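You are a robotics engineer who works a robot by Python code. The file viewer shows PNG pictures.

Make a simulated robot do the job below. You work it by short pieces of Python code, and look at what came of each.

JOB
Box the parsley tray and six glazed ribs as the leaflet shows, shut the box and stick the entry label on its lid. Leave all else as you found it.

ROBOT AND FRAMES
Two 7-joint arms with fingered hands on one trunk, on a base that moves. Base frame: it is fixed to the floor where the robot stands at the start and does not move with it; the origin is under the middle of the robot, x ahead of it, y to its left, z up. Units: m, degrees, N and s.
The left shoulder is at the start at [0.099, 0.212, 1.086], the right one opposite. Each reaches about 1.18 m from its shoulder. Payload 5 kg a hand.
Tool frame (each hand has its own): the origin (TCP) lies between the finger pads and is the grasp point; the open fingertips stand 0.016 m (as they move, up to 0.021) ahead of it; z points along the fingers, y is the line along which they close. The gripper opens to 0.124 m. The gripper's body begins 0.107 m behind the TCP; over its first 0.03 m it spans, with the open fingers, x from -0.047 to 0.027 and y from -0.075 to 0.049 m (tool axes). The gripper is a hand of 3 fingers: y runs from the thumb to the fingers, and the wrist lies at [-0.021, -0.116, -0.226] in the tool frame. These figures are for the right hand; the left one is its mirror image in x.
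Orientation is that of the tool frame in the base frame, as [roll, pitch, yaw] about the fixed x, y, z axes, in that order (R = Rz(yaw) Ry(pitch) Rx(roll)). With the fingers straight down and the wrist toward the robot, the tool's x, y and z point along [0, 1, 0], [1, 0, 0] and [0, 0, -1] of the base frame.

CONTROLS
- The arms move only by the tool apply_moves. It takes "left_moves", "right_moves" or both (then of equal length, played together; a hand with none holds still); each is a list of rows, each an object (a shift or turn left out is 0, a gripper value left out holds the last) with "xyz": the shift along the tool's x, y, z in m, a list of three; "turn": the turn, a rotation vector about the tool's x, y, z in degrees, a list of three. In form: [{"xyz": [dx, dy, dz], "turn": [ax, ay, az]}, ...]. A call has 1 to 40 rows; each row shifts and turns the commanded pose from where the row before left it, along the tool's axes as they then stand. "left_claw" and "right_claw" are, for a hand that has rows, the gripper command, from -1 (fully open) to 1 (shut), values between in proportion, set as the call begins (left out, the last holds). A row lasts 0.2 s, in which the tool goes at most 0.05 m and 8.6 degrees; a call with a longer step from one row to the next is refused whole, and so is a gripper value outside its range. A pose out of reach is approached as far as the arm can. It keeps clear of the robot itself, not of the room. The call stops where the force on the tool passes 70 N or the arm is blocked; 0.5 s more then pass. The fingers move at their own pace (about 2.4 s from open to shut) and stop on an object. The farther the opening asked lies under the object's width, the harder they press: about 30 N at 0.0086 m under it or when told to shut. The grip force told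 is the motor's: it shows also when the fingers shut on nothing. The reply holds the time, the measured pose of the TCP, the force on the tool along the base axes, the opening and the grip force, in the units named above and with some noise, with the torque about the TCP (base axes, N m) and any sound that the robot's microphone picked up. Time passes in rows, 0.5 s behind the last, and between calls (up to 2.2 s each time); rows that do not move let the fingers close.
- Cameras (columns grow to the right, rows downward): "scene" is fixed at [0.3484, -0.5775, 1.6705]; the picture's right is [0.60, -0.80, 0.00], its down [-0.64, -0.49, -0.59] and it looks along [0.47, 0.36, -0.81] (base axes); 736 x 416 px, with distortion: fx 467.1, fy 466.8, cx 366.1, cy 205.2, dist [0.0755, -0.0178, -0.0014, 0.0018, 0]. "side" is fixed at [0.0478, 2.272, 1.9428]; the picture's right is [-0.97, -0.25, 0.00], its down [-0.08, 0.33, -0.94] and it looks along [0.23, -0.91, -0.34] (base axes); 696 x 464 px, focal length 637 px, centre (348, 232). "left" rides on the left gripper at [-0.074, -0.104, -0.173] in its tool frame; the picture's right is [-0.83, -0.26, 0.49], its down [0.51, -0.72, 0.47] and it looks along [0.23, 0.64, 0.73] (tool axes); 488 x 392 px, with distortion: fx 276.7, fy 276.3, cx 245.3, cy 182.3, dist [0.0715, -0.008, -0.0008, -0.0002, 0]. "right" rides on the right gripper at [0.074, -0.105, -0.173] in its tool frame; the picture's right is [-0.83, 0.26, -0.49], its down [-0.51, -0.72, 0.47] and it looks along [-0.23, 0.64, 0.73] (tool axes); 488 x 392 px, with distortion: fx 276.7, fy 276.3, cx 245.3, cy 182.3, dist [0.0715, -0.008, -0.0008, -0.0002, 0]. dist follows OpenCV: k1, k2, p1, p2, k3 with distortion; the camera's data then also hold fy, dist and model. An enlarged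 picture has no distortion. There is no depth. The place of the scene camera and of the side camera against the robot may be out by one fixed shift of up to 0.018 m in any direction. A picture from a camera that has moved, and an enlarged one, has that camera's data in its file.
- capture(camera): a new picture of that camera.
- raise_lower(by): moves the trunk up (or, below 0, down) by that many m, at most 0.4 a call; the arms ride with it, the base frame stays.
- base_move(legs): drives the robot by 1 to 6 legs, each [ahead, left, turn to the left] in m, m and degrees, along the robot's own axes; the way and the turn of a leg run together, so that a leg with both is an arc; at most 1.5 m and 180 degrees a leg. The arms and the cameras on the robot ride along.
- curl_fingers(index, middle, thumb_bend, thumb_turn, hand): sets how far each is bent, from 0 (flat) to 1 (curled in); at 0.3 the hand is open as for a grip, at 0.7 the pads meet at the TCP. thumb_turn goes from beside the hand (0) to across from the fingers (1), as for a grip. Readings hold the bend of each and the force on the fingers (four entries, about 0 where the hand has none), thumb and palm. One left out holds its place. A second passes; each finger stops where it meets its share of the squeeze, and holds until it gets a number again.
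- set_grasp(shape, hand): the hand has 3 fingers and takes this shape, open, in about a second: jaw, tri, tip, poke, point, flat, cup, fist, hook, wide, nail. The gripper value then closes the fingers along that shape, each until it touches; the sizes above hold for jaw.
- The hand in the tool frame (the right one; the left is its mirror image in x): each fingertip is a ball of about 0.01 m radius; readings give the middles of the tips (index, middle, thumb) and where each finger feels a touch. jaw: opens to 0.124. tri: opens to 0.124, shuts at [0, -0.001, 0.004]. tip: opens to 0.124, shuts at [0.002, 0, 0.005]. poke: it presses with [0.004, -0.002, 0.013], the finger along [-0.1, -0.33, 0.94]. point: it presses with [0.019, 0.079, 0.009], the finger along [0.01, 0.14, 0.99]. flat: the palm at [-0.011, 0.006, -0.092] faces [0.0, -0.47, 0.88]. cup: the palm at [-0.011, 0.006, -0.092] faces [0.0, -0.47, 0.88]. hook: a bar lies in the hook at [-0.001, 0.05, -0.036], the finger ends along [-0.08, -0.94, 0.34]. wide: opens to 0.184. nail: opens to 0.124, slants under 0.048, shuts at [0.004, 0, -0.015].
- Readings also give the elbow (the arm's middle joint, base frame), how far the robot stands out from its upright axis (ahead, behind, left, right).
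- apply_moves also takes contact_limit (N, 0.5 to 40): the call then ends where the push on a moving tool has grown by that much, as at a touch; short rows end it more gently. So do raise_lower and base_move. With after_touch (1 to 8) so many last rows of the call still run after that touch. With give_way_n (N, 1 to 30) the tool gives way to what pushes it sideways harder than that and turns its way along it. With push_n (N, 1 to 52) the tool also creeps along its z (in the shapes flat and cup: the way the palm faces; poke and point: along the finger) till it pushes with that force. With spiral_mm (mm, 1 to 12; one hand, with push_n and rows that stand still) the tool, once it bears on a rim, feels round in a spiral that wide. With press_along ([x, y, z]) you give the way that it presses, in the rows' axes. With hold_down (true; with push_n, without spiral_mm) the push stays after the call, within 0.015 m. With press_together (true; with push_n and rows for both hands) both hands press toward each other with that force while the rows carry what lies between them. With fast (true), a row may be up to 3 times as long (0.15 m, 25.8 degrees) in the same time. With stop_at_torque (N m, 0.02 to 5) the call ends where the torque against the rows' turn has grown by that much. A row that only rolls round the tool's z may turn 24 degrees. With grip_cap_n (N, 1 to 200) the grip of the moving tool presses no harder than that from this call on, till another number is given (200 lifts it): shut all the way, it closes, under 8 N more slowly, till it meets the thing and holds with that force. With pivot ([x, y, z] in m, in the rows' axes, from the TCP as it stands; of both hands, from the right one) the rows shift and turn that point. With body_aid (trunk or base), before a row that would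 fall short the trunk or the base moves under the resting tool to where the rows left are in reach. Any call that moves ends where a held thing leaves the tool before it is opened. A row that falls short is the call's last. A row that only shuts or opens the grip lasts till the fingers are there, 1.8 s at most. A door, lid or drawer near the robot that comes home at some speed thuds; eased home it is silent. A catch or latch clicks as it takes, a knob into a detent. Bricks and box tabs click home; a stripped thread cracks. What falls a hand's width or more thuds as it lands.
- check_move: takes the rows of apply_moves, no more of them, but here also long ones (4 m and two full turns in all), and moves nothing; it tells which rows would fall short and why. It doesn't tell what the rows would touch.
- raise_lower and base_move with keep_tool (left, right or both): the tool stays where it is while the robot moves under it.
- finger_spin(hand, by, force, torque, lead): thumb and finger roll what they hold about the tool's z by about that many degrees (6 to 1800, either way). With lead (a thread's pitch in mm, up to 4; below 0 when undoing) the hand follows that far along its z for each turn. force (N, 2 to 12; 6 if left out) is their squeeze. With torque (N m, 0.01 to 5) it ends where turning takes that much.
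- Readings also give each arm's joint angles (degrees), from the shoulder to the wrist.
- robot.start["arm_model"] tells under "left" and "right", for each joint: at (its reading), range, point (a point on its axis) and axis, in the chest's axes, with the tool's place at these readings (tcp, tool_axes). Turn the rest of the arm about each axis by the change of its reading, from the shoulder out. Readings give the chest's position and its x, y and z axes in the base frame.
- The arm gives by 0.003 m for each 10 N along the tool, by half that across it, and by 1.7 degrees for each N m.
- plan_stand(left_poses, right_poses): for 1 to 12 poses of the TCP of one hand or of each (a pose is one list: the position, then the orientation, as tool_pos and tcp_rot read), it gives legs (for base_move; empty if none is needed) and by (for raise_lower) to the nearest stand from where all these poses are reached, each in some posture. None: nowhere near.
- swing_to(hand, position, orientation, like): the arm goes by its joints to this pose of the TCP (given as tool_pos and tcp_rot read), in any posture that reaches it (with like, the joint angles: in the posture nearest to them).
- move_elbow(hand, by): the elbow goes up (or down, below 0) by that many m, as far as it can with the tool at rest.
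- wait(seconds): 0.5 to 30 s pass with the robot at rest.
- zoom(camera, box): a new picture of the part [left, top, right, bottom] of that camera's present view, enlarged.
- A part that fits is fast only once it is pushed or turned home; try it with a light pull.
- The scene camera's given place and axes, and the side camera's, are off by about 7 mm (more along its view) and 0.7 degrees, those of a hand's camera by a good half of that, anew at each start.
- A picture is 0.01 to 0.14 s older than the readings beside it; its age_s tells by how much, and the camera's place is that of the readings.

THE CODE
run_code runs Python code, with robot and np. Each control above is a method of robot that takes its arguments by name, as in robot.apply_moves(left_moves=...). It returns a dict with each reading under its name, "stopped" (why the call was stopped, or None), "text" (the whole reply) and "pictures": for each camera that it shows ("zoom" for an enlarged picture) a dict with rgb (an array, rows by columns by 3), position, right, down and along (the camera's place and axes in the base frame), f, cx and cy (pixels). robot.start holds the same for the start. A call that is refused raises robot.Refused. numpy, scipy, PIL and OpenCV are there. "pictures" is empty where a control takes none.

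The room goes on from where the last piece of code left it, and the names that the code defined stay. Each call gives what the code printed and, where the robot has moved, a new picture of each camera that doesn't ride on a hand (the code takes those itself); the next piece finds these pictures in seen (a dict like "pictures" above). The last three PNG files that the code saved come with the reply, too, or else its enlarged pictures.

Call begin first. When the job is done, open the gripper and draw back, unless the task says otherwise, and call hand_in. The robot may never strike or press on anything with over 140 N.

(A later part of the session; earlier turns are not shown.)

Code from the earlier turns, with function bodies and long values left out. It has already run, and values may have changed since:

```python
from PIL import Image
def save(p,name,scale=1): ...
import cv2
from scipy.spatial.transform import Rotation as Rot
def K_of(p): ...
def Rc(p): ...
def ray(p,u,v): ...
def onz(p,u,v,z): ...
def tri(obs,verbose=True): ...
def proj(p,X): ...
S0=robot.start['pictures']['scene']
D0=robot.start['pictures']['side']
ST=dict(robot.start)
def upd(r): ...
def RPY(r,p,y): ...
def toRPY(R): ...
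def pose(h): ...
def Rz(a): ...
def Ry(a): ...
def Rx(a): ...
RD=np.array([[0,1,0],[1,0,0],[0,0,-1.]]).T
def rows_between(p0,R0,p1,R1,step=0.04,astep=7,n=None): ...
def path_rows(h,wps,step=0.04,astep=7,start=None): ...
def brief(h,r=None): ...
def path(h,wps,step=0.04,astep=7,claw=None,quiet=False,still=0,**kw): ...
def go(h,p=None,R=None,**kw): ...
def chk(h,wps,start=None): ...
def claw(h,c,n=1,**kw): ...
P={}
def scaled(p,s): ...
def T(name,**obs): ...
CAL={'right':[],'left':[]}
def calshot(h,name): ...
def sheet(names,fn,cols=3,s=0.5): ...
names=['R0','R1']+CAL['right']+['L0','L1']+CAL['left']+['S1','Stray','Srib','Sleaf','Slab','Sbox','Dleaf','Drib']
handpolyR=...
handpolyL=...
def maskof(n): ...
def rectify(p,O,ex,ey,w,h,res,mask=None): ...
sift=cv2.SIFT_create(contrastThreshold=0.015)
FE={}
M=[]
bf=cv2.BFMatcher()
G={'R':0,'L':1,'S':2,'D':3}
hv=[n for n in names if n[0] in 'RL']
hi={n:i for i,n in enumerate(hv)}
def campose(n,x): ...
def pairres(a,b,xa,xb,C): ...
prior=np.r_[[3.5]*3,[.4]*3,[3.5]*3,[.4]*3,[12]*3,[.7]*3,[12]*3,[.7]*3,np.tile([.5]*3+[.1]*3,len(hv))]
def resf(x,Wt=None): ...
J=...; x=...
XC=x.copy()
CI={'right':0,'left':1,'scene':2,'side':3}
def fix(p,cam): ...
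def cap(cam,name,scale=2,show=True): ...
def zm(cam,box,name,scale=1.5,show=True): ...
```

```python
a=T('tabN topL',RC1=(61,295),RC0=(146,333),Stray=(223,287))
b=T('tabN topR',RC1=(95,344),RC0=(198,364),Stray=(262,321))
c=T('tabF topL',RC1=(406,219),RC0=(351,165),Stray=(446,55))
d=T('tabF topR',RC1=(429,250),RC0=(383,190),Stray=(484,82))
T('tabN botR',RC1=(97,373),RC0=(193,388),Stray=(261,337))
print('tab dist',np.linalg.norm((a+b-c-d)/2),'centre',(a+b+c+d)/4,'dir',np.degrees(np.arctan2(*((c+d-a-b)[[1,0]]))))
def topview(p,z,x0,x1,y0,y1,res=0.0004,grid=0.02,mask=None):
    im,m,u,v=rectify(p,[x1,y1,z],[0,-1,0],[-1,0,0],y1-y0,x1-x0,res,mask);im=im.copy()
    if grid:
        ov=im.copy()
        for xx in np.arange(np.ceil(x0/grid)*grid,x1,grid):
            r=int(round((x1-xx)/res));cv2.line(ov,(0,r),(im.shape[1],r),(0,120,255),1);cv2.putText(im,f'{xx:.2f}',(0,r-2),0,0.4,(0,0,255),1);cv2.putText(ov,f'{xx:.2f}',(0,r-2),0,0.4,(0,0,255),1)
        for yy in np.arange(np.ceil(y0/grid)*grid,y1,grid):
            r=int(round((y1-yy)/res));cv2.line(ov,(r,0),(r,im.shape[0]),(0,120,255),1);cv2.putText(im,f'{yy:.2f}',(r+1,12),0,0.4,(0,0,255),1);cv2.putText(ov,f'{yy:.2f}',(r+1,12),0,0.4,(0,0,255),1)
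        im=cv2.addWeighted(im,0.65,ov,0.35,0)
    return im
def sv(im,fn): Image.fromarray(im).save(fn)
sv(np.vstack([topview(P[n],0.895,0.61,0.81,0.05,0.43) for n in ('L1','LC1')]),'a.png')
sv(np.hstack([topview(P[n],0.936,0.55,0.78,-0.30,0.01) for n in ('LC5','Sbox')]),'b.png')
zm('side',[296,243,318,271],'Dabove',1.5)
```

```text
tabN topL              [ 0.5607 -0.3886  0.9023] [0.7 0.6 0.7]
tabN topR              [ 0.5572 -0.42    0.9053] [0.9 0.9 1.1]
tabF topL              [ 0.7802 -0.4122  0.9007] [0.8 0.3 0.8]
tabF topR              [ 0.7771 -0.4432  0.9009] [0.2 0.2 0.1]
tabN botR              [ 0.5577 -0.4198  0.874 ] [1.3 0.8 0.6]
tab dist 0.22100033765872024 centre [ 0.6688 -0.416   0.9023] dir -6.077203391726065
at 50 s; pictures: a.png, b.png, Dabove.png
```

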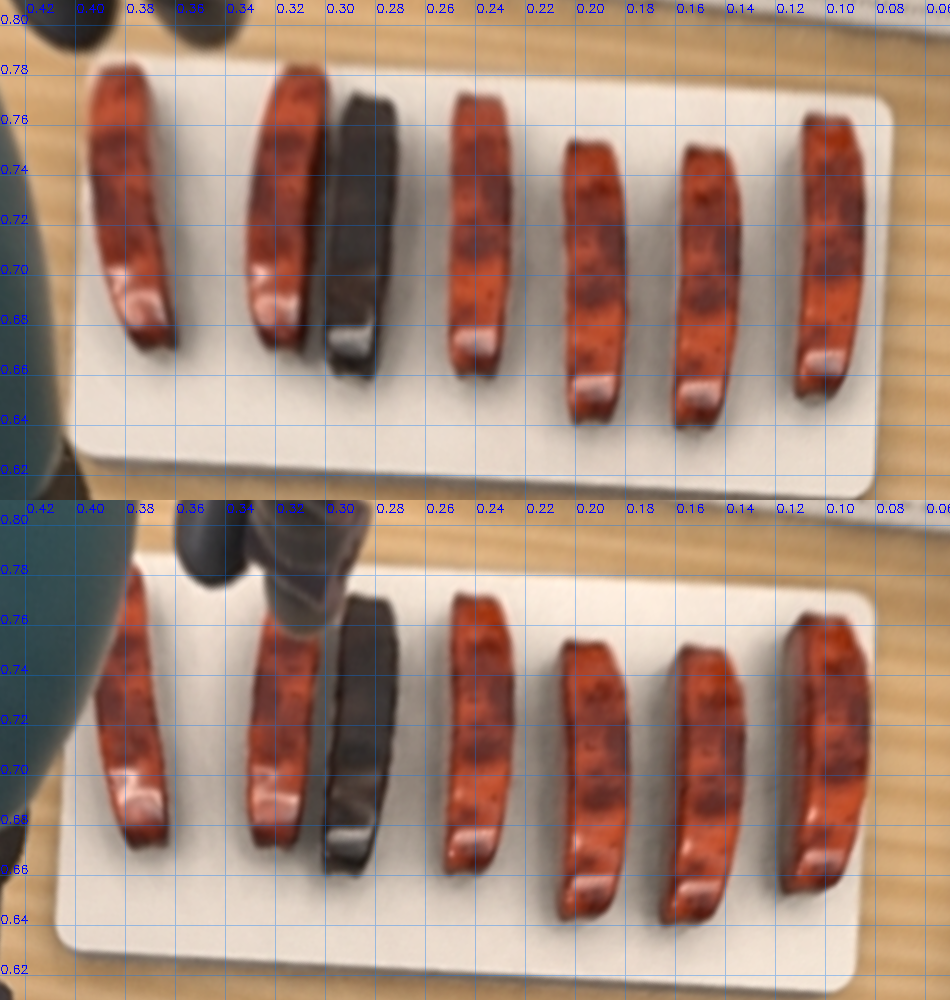

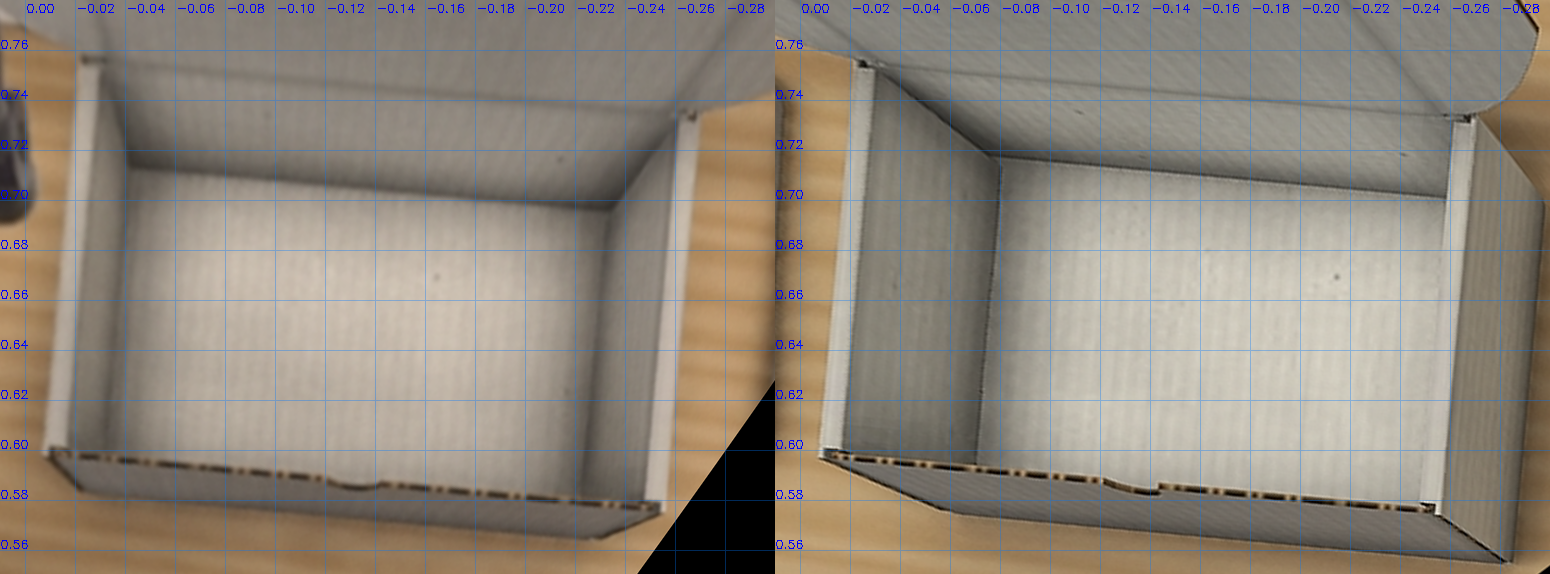

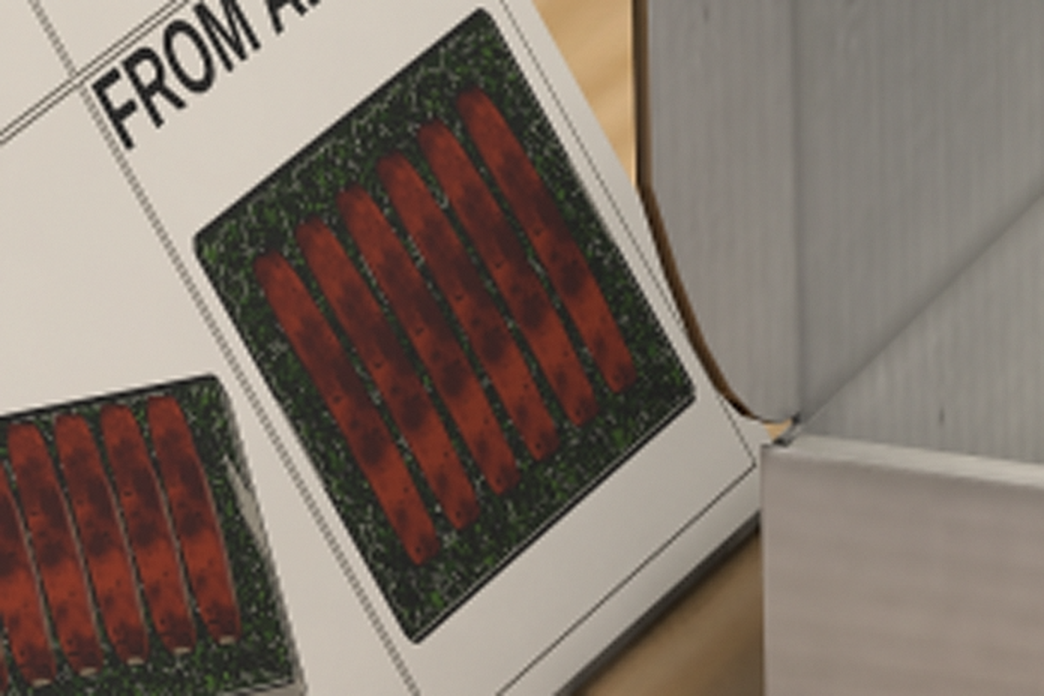

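```python
src=np.float32([[190,238],[485,2],[698,397],[414,647]]);W,H=0.223,0.146
dst=np.float32([[50,50],[50+W*4000,50],[50+W*4000,50+H*4000],[50,50+H*4000]])
im=cv2.warpPerspective(P['Dabove']['rgb'],cv2.getPerspectiveTransform(src,dst),(int(W*4000)+100,int(H*4000)+100));sv(im,'a.png')
red=(im[...,0].astype(int)-im[...,1]>12)
for row in (200,340,480):
    e=np.flatnonzero(np.diff(red[row-5:row+5,60:-60].mean(0)>0.5))+60;print(row,((e-50)/4000-W/2).round(4))
zm('side',[258,212,302,256],'Dstep',1.5)
sv(np.hstack([topview(P[n],0.873,0.53,0.81,-0.52,-0.31) for n in ('RC3','Stray')]),'b.png')
```

```text
200 [-0.0908 -0.0658 -0.0595 -0.035  -0.029  -0.004   0.0018  0.0268  0.0327  0.0575  0.0632  0.0883]
340 [-0.0892 -0.0648 -0.0585 -0.0345 -0.0277 -0.0038  0.0033  0.027   0.0337  0.0578  0.065   0.089 ]
480 [-0.09   -0.0652 -0.0592 -0.0345 -0.028  -0.0035  0.0025  0.0273  0.0335  0.0583  0.0642  0.0888]
at 50 s; pictures: a.png, Dstep.png, b.png
```

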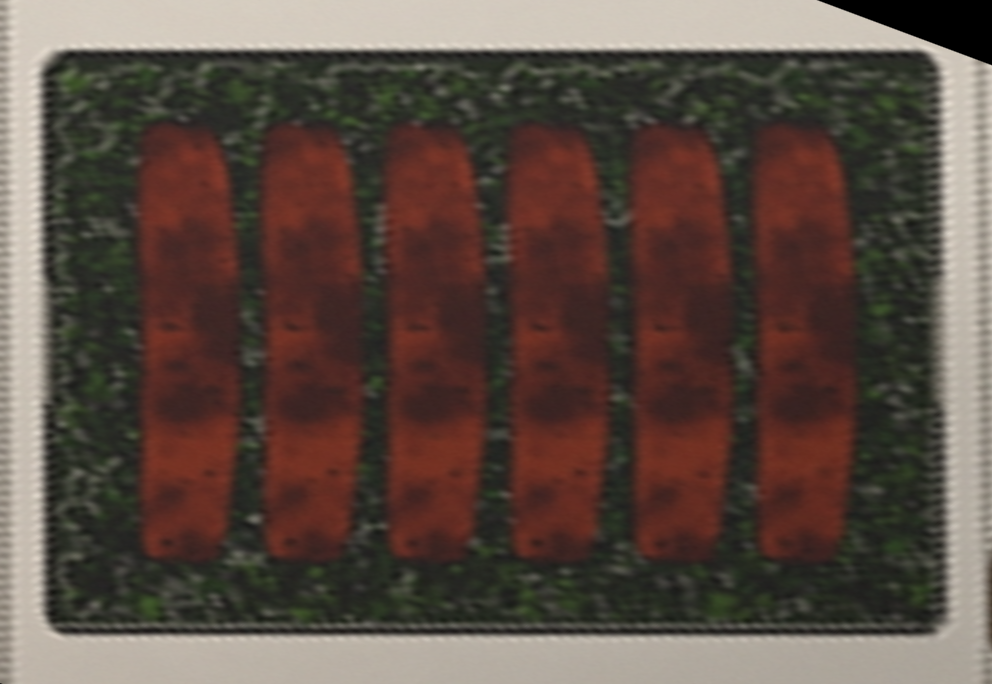

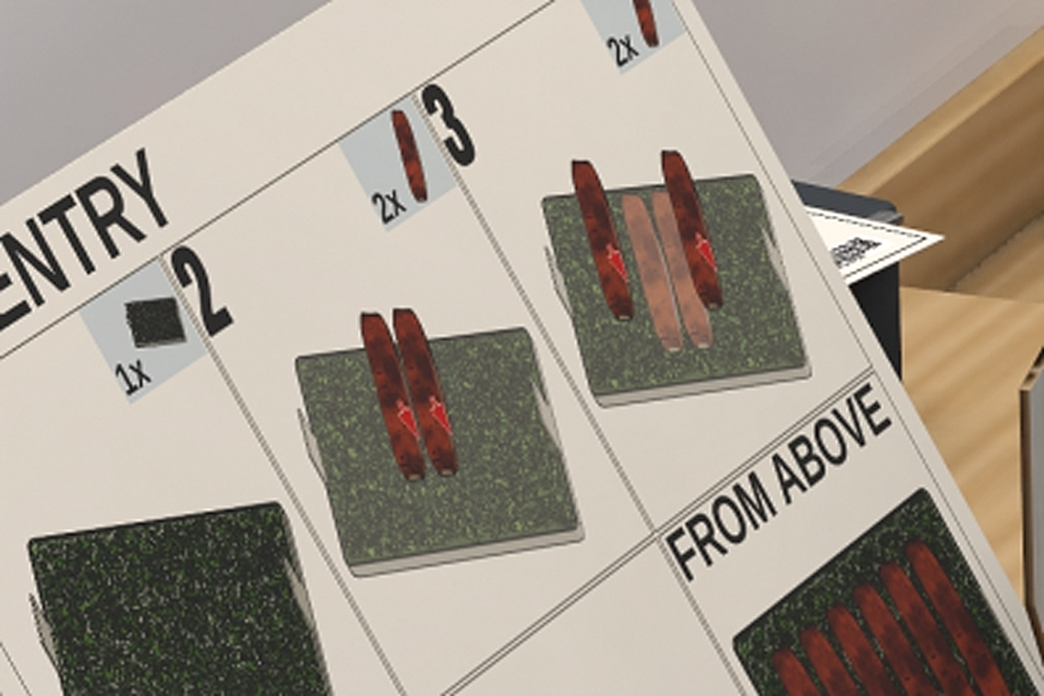

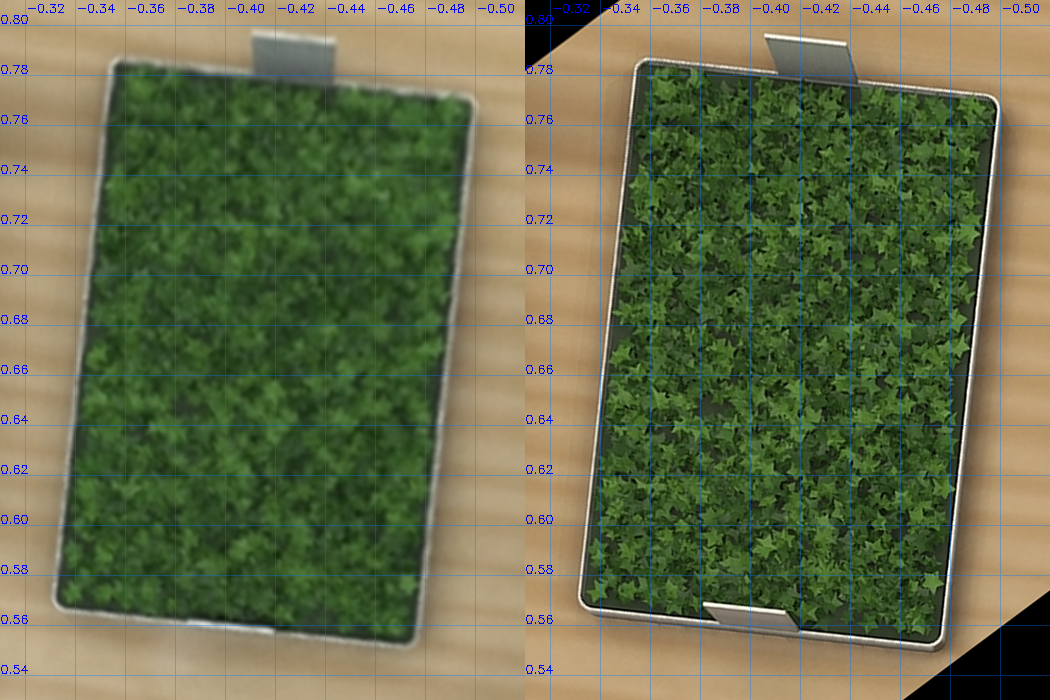

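```python
def planeview(p,O,ex,ey,a0,a1,b0,b1,res=0.0005,grid=0.02):
    # picture right = ex (a), picture down = ey (b)
    O=np.array(O,float);ex=np.array(ex,float);ey=np.array(ey,float)
    im=rectify(p,O+a0*ex+b0*ey,ex,ey,a1-a0,b1-b0,res)[0].copy();ov=im.copy()
    if grid:
        for a in np.arange(np.ceil(a0/grid)*grid,a1,grid):
            c=int(round((a-a0)/res));cv2.line(ov,(c,0),(c,im.shape[0]),(0,120,255),1)
            for q in (im,ov): cv2.putText(q,f'{a*1000:.0f}',(c+1,12),0,0.4,(255,0,0),1)
        for b in np.arange(np.ceil(b0/grid)*grid,b1,grid):
            c=int(round((b-b0)/res));cv2.line(ov,(0,c),(im.shape[1],c),(0,120,255),1)
            for q in (im,ov): cv2.putText(q,f'{b*1000:.0f}',(0,c-2),0,0.4,(255,0,0),1)
    return cv2.addWeighted(im,0.6,ov,0.4,0)
def zoomat(cam,X,half,name,scale=1.5,show=False):
    base={'scene':fix(S0,'scene'),'side':fix(D0,'side')}.get(cam) or fix(robot.capture(camera=cam)['pictures'][cam],cam)
    u,v=proj(base,X)[0];d=(np.array(X)-base['position'])@base['along'];hp=half/d*base['f']
    H,W=base['rgb'].shape[:2];hw=hp*W/H
    u=np.clip(u,hw,W-hw);v=np.clip(v,hp,H-hp)
    return zm(cam,[max(0,u-hw),max(0,v-hp),min(W,u+hw),min(H,v+hp)],name,scale,show)
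def handview(h,label=''):
    p,R=pose(h);q=zoomat('side',p-0.06*R[:,2],0.13,'tmp',1)
    im=planeview(q,p,R[:,1],R[:,2],-0.14,0.14,-0.16,0.04)
    for t in ST[h+'_fingertips']: cv2.circle(im,(int((t[1]+0.14)/0.0005),int((t[2]+0.16)/0.0005)),20,(255,255,0),1)
    cv2.putText(im,label,(200,390),0,0.6,(255,0,0),2)
    print(label,ST[h+'_gripper_width'],ST[h+'_bend'],ST[h+'_fingertips']);return im
# stand the tool square to the side camera's view
Xh=np.array([0.50,0.40,1.16]);vd=Xh-fix(D0,'side')['position'];vd/=np.linalg.norm(vd)
tx=-vd;ty=np.cross([0,0,-1.],tx);ty/=np.linalg.norm(ty);RH=np.array([tx,ty,np.cross(tx,ty)]).T
print(toRPY(RH));go('left',Xh,RH)
ims=[handview('left','jaw open')]
claw('left',-0.8,3);ims.append(handview('left','jaw -0.8'))
claw('left',1,3);ims.append(handview('left','jaw shut'))
upd(robot.set_grasp(shape='tip',hand='left'));claw('left',-0.8,3);ims.append(handview('left','tip -0.8'))
upd(robot.set_grasp(shape='wide',hand='left'));ims.append(handview('left','wide'))
upd(robot.curl_fingers(index=0.1,middle=0.1,thumb_bend=0.1,thumb_turn=1,hand='left'));upd(robot.wait(seconds=0.5));ims.append(handview('left','curl .1'))
sv(np.vstack([np.hstack(ims[:3]),np.hstack(ims[3:])]),'a.png')
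```

```text
[180.     -22.1135 103.6551]
left t=51.2 pos=[0.5016 0.3974 1.1571] rot=[-180.   -21.4  103.4] F=[-0.9, 0.1, -0.6] T=[0.02, 0.0, 0.0] w=0.1238 g=0.0 ff=[0.0, 0.0, 0.1, 0.1, 0.0, 0.0]
  >> left joints allow a turn about the tool's z of: [120.0, 0.0]
jaw open 0.1238 [0.3, 0.3, 0.3, 0.97] [[-0.009, 0.0707, 0.0034], [0.0166, 0.0719, 0.0052], [-0.0007, -0.0718, 0.0019]]
left t=52.4 pos=[0.5013 0.397  1.1574] rot=[179.9 -21.4 103.3] F=[0.2, 0.5, 0.0] T=[-0.01, -0.03, -0.03] w=0.1111 g=0.0 ff=[0.1, 0.0, 0.1, 0.0, 0.0, 0.0]
  >> left joints allow a turn about the tool's z of: [120.0, 0.0]
jaw -0.8 0.1111 [0.34, 0.34, 0.34, 0.98] [[-0.0077, 0.0648, 0.0056], [0.0154, 0.0653, 0.0057], [-0.0002, -0.0656, 0.0043]]
left t=57.4 pos=[0.5013 0.397  1.1574] rot=[179.9 -21.4 103.3] F=[0.1, 0.6, 0.3] T=[0.01, 0.01, 0.01] w=0.0001 g=30.1 ff=[0.0, 0.1, 0.0, 0.1, 0.0, 0.0]
  >> left joints allow a turn about the tool's z of: [120.0, 0.0]
jaw shut 0.0001 [0.71, 0.72, 0.72, 1.0] [[-0.0079, 0.0045, 0.0044], [0.0156, 0.001, 0.0031], [0.0008, -0.006, 0.0024]]
left t=59.2 pos=[0.5013 0.397  1.1574] rot=[179.9 -21.4 103.3] F=[0.2, 1.0, 0.1] T=[0.0, 0.03, 0.0] w=0.1138 g=0.1 ff=[0.0, 0.0, 0.0, 0.0, 0.0, 0.0]
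  >> left joints allow a turn about the tool's z of: [120.0, 0.0]
tip -0.8 0.1138 [0.33, 0.93, 0.07, 0.97] [[0.0002, 0.0648, 0.005], [0.0135, -0.0056, -0.0576], [0.0006, -0.0667, 0.0036]]
wide 0.1769 [0.17, 0.2, 0.0, 1.0] [[-0.0087, 0.0982, -0.017], [0.0165, 0.0934, -0.0146], [-0.0007, -0.1019, -0.0181]]
curl .1 0.1806 [0.1, 0.13, 0.16, 0.96] [[-0.0127, 0.1051, -0.0157], [0.0141, 0.1078, -0.0069], [-0.0015, -0.0898, -0.0049]]
at 62 s; pictures: scene, side, a.png
```

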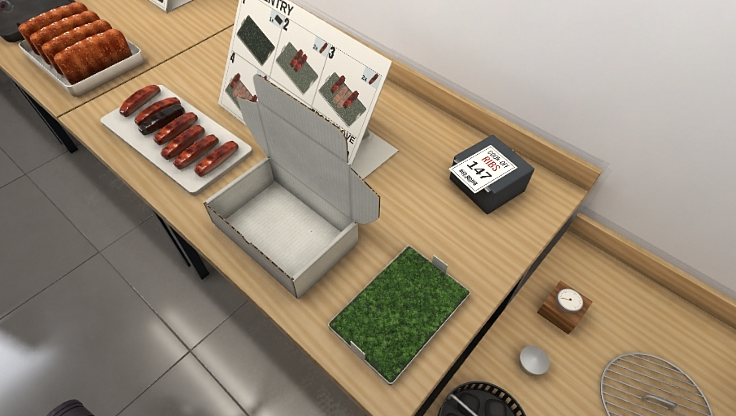

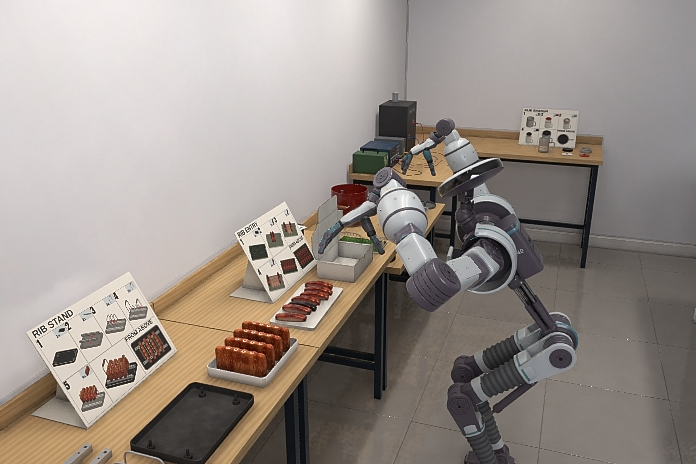

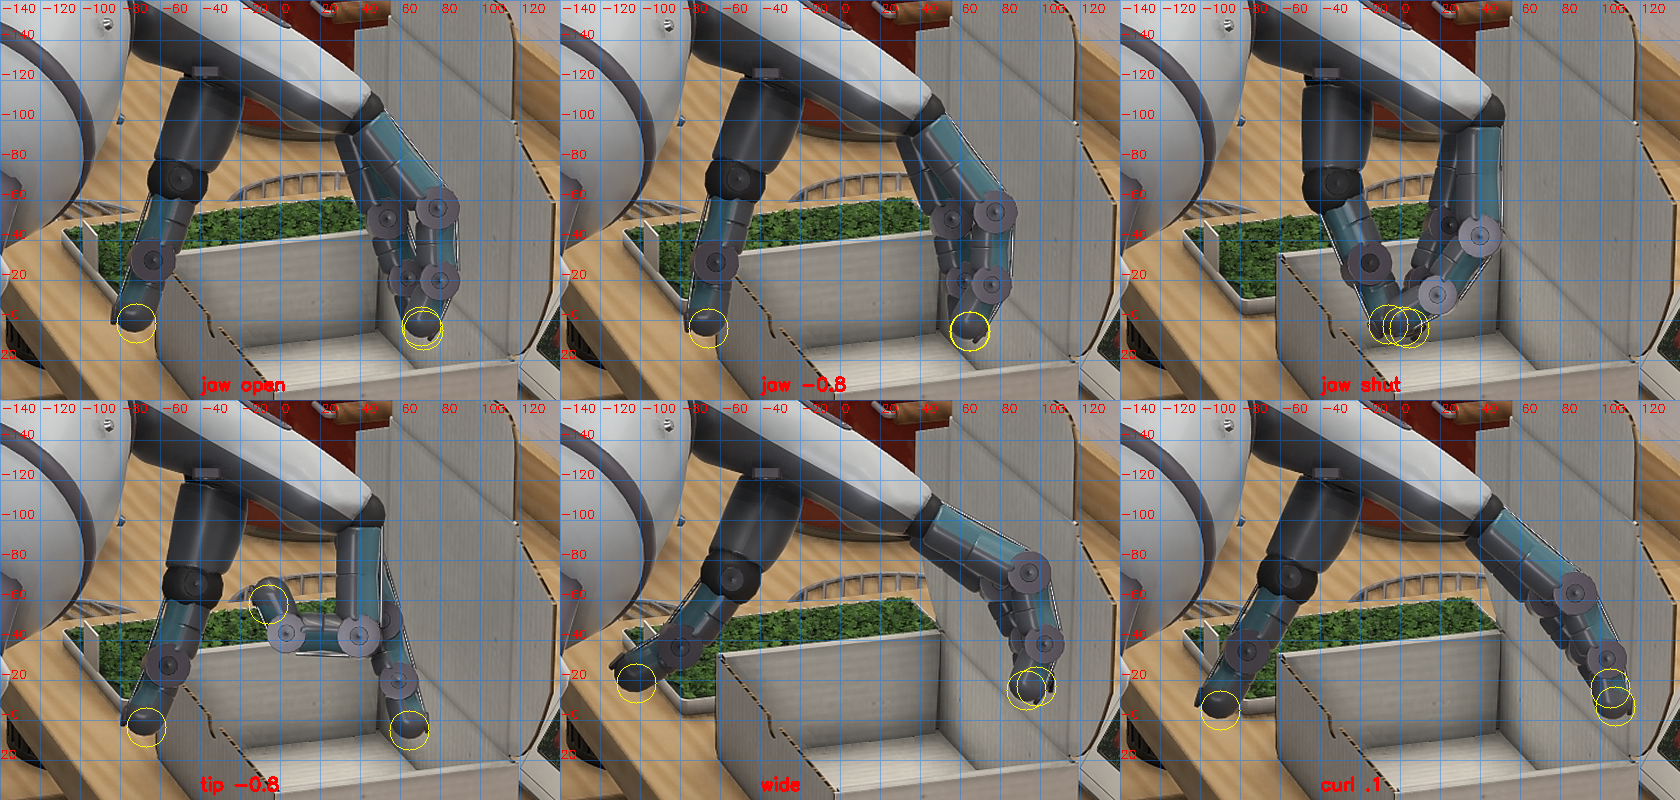

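```python
upd(robot.set_grasp(shape='tip',hand='left'))
go('left',[0.50,0.38,1.14],RD,quiet=True)
def curl(h,i=None,m=None,t=None,tt=None,w=0.5):
    kw={k:v for k,v in dict(index=i,middle=m,thumb_bend=t,thumb_turn=tt).items() if v is not None}
    r=upd(robot.curl_fingers(hand=h,**kw))
    if w: upd(robot.wait(seconds=w))
    print(kw,'bend',ST[h+'_bend'],'tips',ST[h+'_fingertips'],'ff',ST[h+'_finger forces'],'F',ST[h+'_force'],r.get('stopped'))
    return r
for v in [(0.16,0.18,0.15),(0.13,0.15,0.1),(0.10,0.12,0.05),(0.07,0.09,0.0),(0.03,0.05,0.0)]:
    curl('right',*v,1.0,w=1)
TR_C=np.array([0.6688,-0.416]);TR_A=-6.1
BX_C=np.array([0.666,-0.139]);BX_A=-5.0
Rt_pick=Rz(TR_A)@Rx(-19)@RD;Rt_place=Rz(BX_A+90)@Rx(-19)@RD
print(Rt_pick,Rt_place)
chk('right',[([0.6,-0.45,1.05],Rt_pick),([0.669,-0.416,0.88],Rt_pick),([0.669,-0.416,0.98],Rt_pick),([0.58,-0.47,0.98],Rt_pick),([0.58,-0.47,0.98],Rt_place),([0.62,-0.135,0.98],Rt_place),([0.666,-0.139,0.88],Rt_place)])
```

```text
{'index': 0.16, 'middle': 0.18, 'thumb_bend': 0.15, 'thumb_turn': 1.0} bend [0.16, 0.18, 0.17, 0.97] tips [[0.0126, 0.0948, -0.0085], [-0.0166, 0.0972, -0.0012], [0.0012, -0.087, -0.0043]] ff [0.1, 0.0, 0.0, 0.0, 0.0, 0.0] F [0.4, -0.9, 0.0] None
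{'index': 0.13, 'middle': 0.15, 'thumb_bend': 0.1, 'thumb_turn': 1.0} bend [0.12, 0.15, 0.17, 0.95] tips [[0.0132, 0.1012, -0.0124], [-0.0157, 0.1041, -0.002], [0.0018, -0.0902, -0.0053]] ff [0.0, 0.0, 0.0, 0.1, 0.1, 0.1] F [-0.1, 0.0, -0.3] None
{'index': 0.1, 'middle': 0.12, 'thumb_bend': 0.05, 'thumb_turn': 1.0} bend [0.1, 0.12, 0.07, 0.96] tips [[0.0123, 0.1057, -0.0147], [-0.0165, 0.1092, -0.0067], [0.0023, -0.0953, -0.0088]] ff [0.0, 0.0, 0.0, 0.1, 0.1, 0.0] F [0.2, 0.0, -0.4] None
{'index': 0.07, 'middle': 0.09, 'thumb_bend': 0.0, 'thumb_turn': 1.0} bend [0.07, 0.09, 0.02, 0.95] tips [[0.0133, 0.109, -0.02], [-0.0155, 0.1148, -0.0098], [0.0024, -0.0975, -0.0083]] ff [0.0, 0.1, 0.1, 0.1, 0.0, 0.1] F [0.3, 0.2, 0.5] None
{'index': 0.03, 'middle': 0.05, 'thumb_bend': 0.0, 'thumb_turn': 1.0} bend [0.03, 0.05, 0.04, 0.97] tips [[0.0154, 0.115, -0.0261], [-0.0148, 0.1219, -0.0168], [0.0018, -0.0972, -0.0097]] ff [0.1, 0.1, 0.0, 0.0, 0.0, 0.1] F [-0.1, 0.5, 0.2] None
[[ 0.1005  0.9943 -0.0346]
 [ 0.9402 -0.1063 -0.3237]
 [-0.3256  0.     -0.9455]] [[-0.9419  0.0872  0.3243]
 [ 0.0824  0.9962 -0.0284]
 [-0.3256  0.     -0.9455]]
every row is in reach
right fingertips at the last pose, as now bent (base frame): [[0.652, -0.023, 0.899], [0.684, -0.019, 0.9], [0.651, -0.236, 0.888]]
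at 76 s; pictures: scene, side
```

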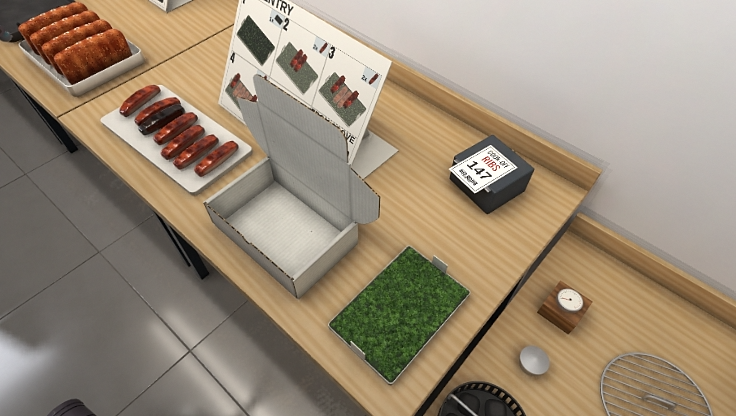

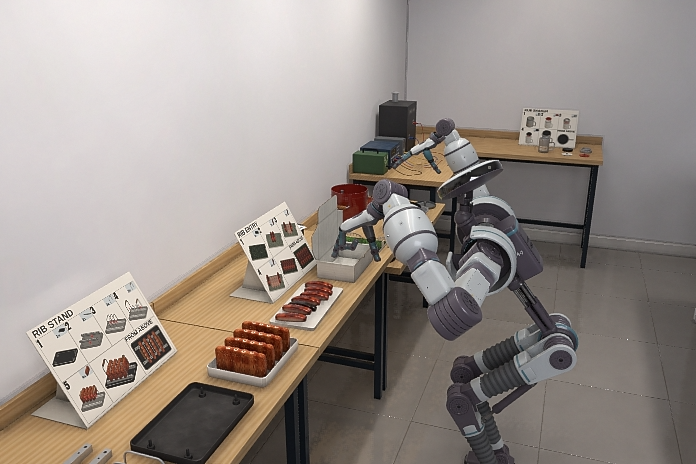

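```python
def goto(h,p,R=None,tol=0.0008,**kw):
    r=go(h,p,R,quiet=True,**kw)
    if not r.get('stopped'):
        q,Q=pose(h)
        if np.linalg.norm(q-np.array(p))>tol or (R is not None and Rot.from_matrix(Q.T@R).magnitude()>np.radians(0.35)):
            kw.pop('claw',None);r=go(h,p,R,quiet=True,**kw)
    if not r.get('stopped'): brief(h,r)
    return r
def tips(h):
    p,R=pose(h);return p+np.array(ST[h+'_fingertips'])@R.T
curl('right',0.18,0.21,0.17,1.0,w=1)
gc=np.array([0,0.002,-0.008])
p_pick=np.r_[TR_C,0.890]-Rt_pick@gc
go('right',[0.60,-0.47,1.06],Rt_pick,quiet=True)
goto('right',p_pick+[0,0,0.03],Rt_pick);print(tips('right'))
zoomat('scene',[0.669,-0.416,0.9],0.15,'a',1.5,True);cap('right','b')
```

```text
{'index': 0.18, 'middle': 0.21, 'thumb_bend': 0.17, 'thumb_turn': 1.0} bend [0.18, 0.21, 0.23, 0.97] tips [[0.0114, 0.0924, -0.0078], [-0.0163, 0.0907, 0.0005], [0.0008, -0.0843, -0.0033]] ff [0.1, 0.0, 0.1, 0.1, 0.0, 0.0] F [-0.3, 0.1, 0.5] None
right t=84.6 pos=[ 0.6651 -0.4181  0.9136] rot=[179.8  18.8  84.1] F=[0.5, -0.3, -0.4] T=[-0.02, -0.01, 0.0] w=0.163 g=0.0 ff=[0.0, 0.0, 0.0, 0.0, 0.0, 0.1]
  >> right joints allow a turn about the tool's z of: [110.0, -220.0]
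[[ 0.7584 -0.4143  0.9176]
 [ 0.7537 -0.4428  0.9187]
 [ 0.5814 -0.4077  0.9162]]
at 85 s; pictures: scene, side, a.png, b.png
```

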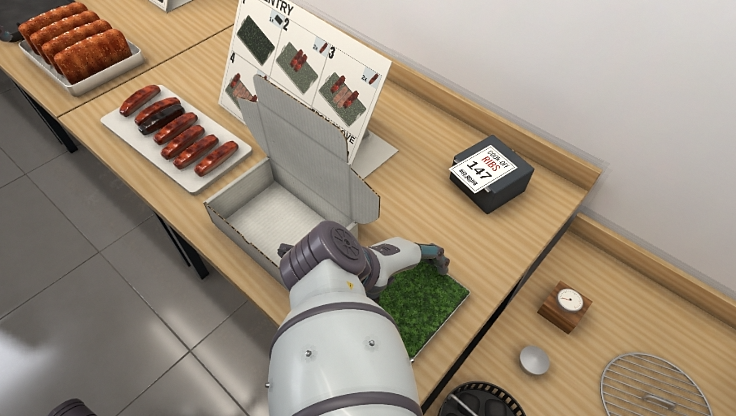

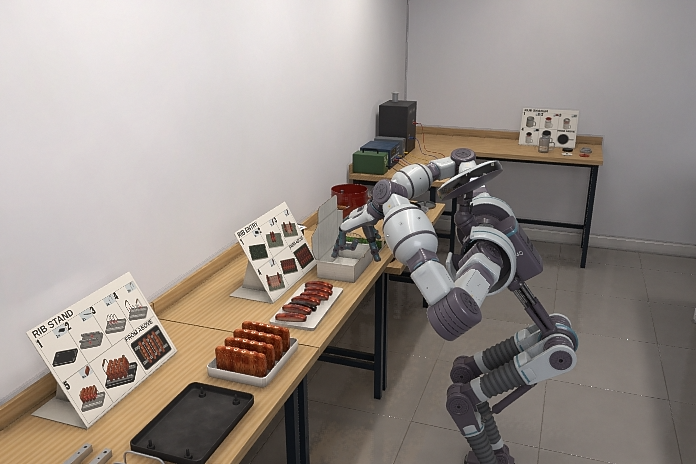

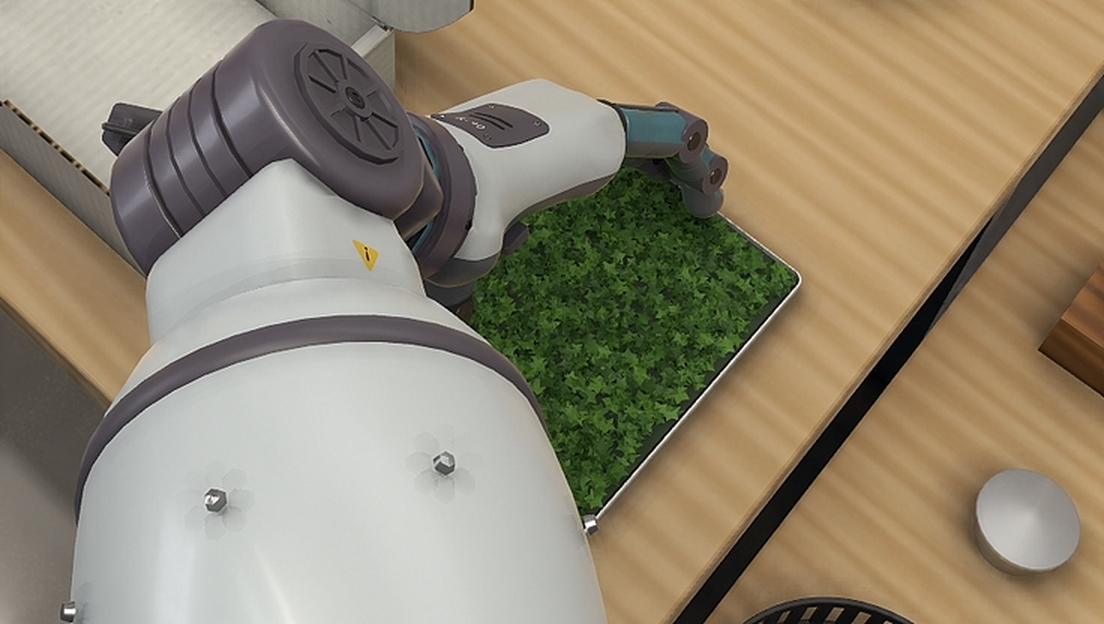

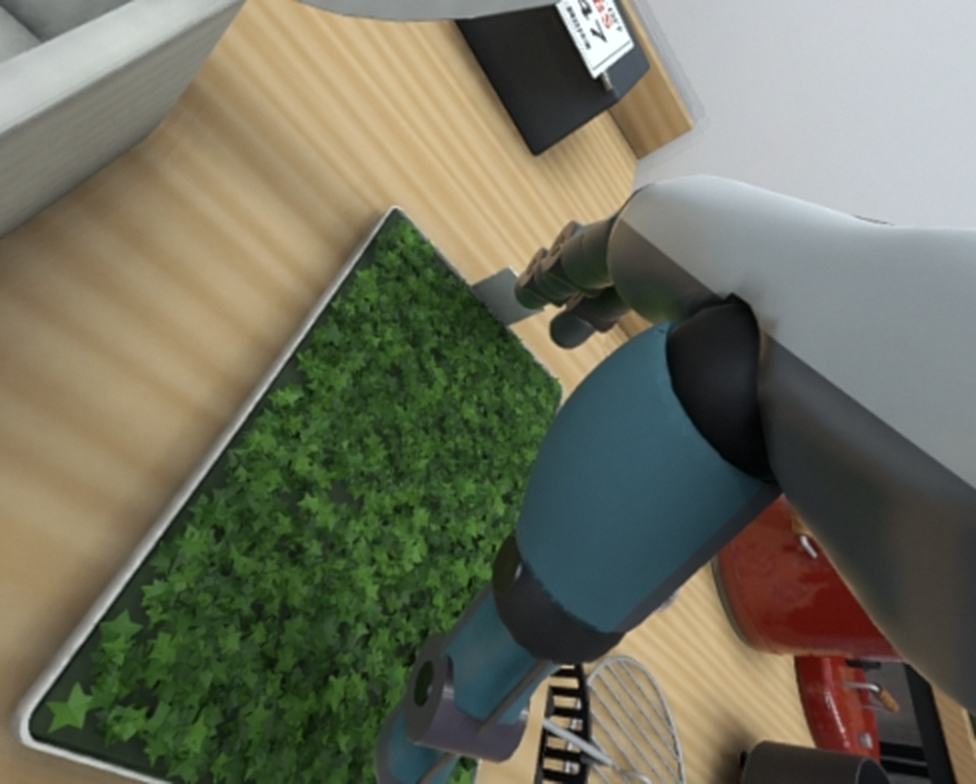

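```python
p_pick=p_pick+[0,0.0015,0]
r=go('right',p_pick+[0,0,0.001],Rt_pick,step=0.01,contact_limit=4);print(tips('right'))
if not r.get('stopped'):
    curl('right',0.15,0.18,0.0,1.0);print(tips('right'))
    curl('right',0.12,0.15,0.0,1.0);print(tips('right'))
cap('right','b');zoomat('side',[0.669,-0.416,0.9],0.13,'a',1.5,True)
```

```text
right t=89.2 pos=[ 0.6675 -0.4159  0.8828] rot=[179.9  18.9  83.6] F=[0.3, -0.7, 3.1] T=[-0.01, 0.08, 0.05] w=0.163 g=1.5 ff=[0.1, 1.0, 0.0, 0.0, 1.8, 0.1]
  >> right joints allow a turn about the tool's z of: [110.0, -220.0]
[[ 0.7608 -0.4129  0.8866]
 [ 0.7559 -0.4414  0.8878]
 [ 0.5838 -0.406   0.8854]]
{'index': 0.15, 'middle': 0.18, 'thumb_bend': 0.0, 'thumb_turn': 1.0} bend [0.14, 0.18, 0.06, 0.91] tips [[0.0121, 0.0984, -0.0102], [-0.0162, 0.0967, -0.0011], [0.0169, -0.0954, -0.0079]] ff [0.0, 0.1, 0.0, 0.1, 4.3, 0.1] F [-0.7, 1.3, 4.7] None
[[ 0.7667 -0.4113  0.8877]
 [ 0.7617 -0.4406  0.8882]
 [ 0.5745 -0.3858  0.8853]]
{'index': 0.12, 'middle': 0.15, 'thumb_bend': 0.0, 'thumb_turn': 1.0} bend [0.11, 0.14, 0.15, 1.0] tips [[0.0131, 0.1042, -0.0144], [-0.0148, 0.106, -0.004], [0.0072, -0.0915, -0.0068]] ff [3.1, 1.3, 0.0, 0.0, 5.8, 0.1] F [-1.2, 0.2, 1.2] None
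[[ 0.7718 -0.4111  0.8901]
 [ 0.7704 -0.4409  0.8892]
 [ 0.5764 -0.3978  0.8851]]
at 94 s; pictures: scene, side, b.png, a.png
```

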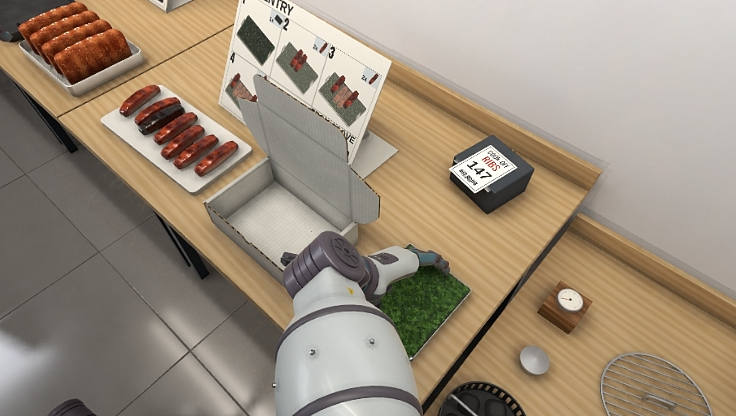

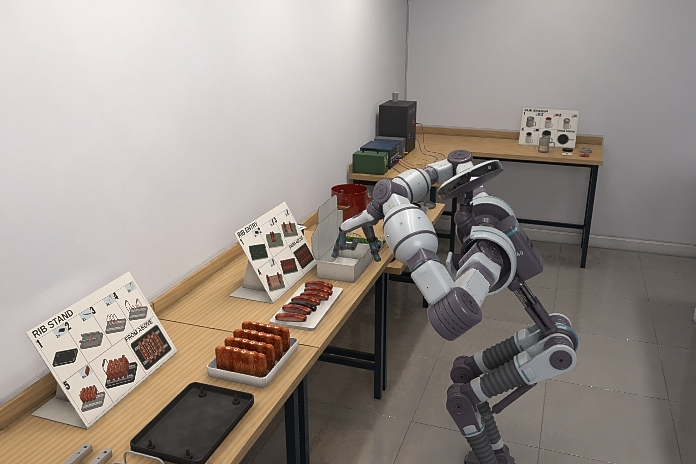

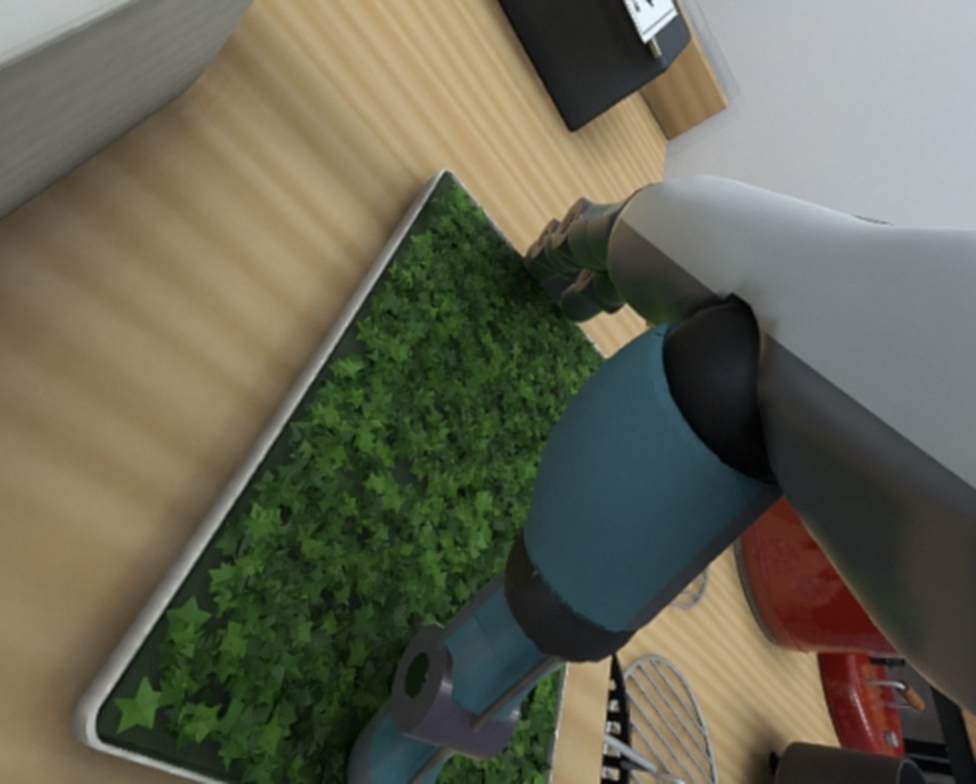

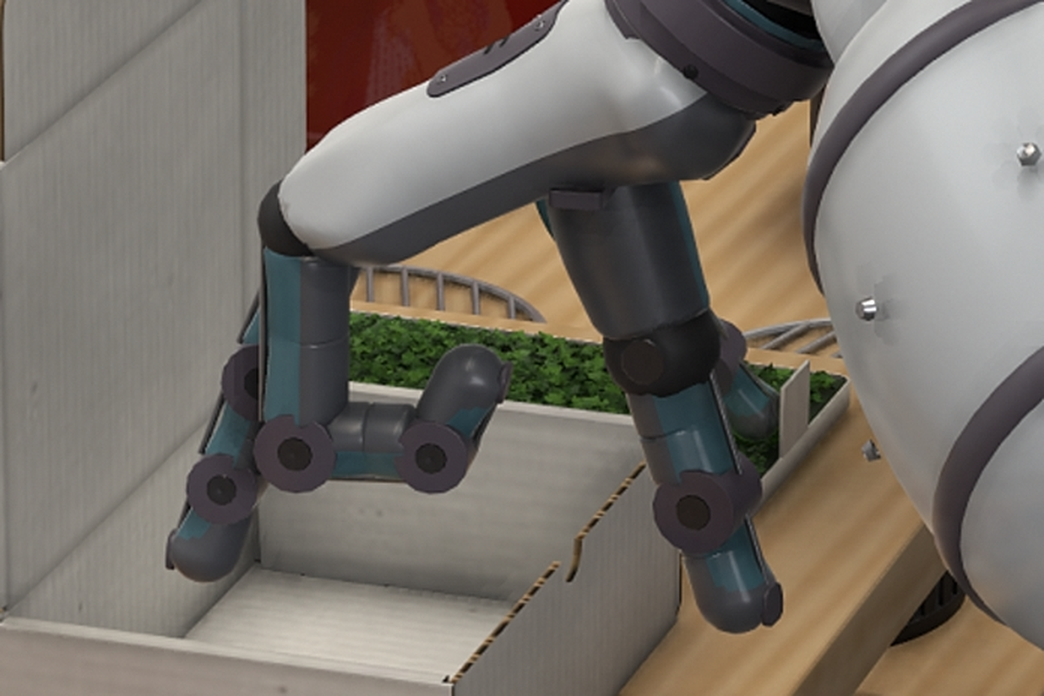

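```python
go('left',[0.55,0.16,1.13],Rz(-35)@RD,quiet=True)
p,R=pose('right')
go('right',p+[0,0,0.015],R,step=0.004,still=3);print(tips('right'))
cap('right','b');zoomat('side',[0.669,-0.416,0.9],0.13,'a',1.5,True)
```

```text
right t=99.3 pos=[ 0.6676 -0.4152  0.8966] rot=[179.8  18.8  83.7] F=[0.1, -0.3, -0.5] T=[0.01, 0.0, -0.01] w=0.1795 g=3.4 ff=[0.0, 2.9, 0.0, 0.1, 2.8, 0.0]
  >> right joints allow a turn about the tool's z of: [110.0, -220.0]
[[ 0.7714 -0.4103  0.9056]
 [ 0.7699 -0.4406  0.9076]
 [ 0.5764 -0.3999  0.9027]]
at 100 s; pictures: scene, side, b.png, a.png
```

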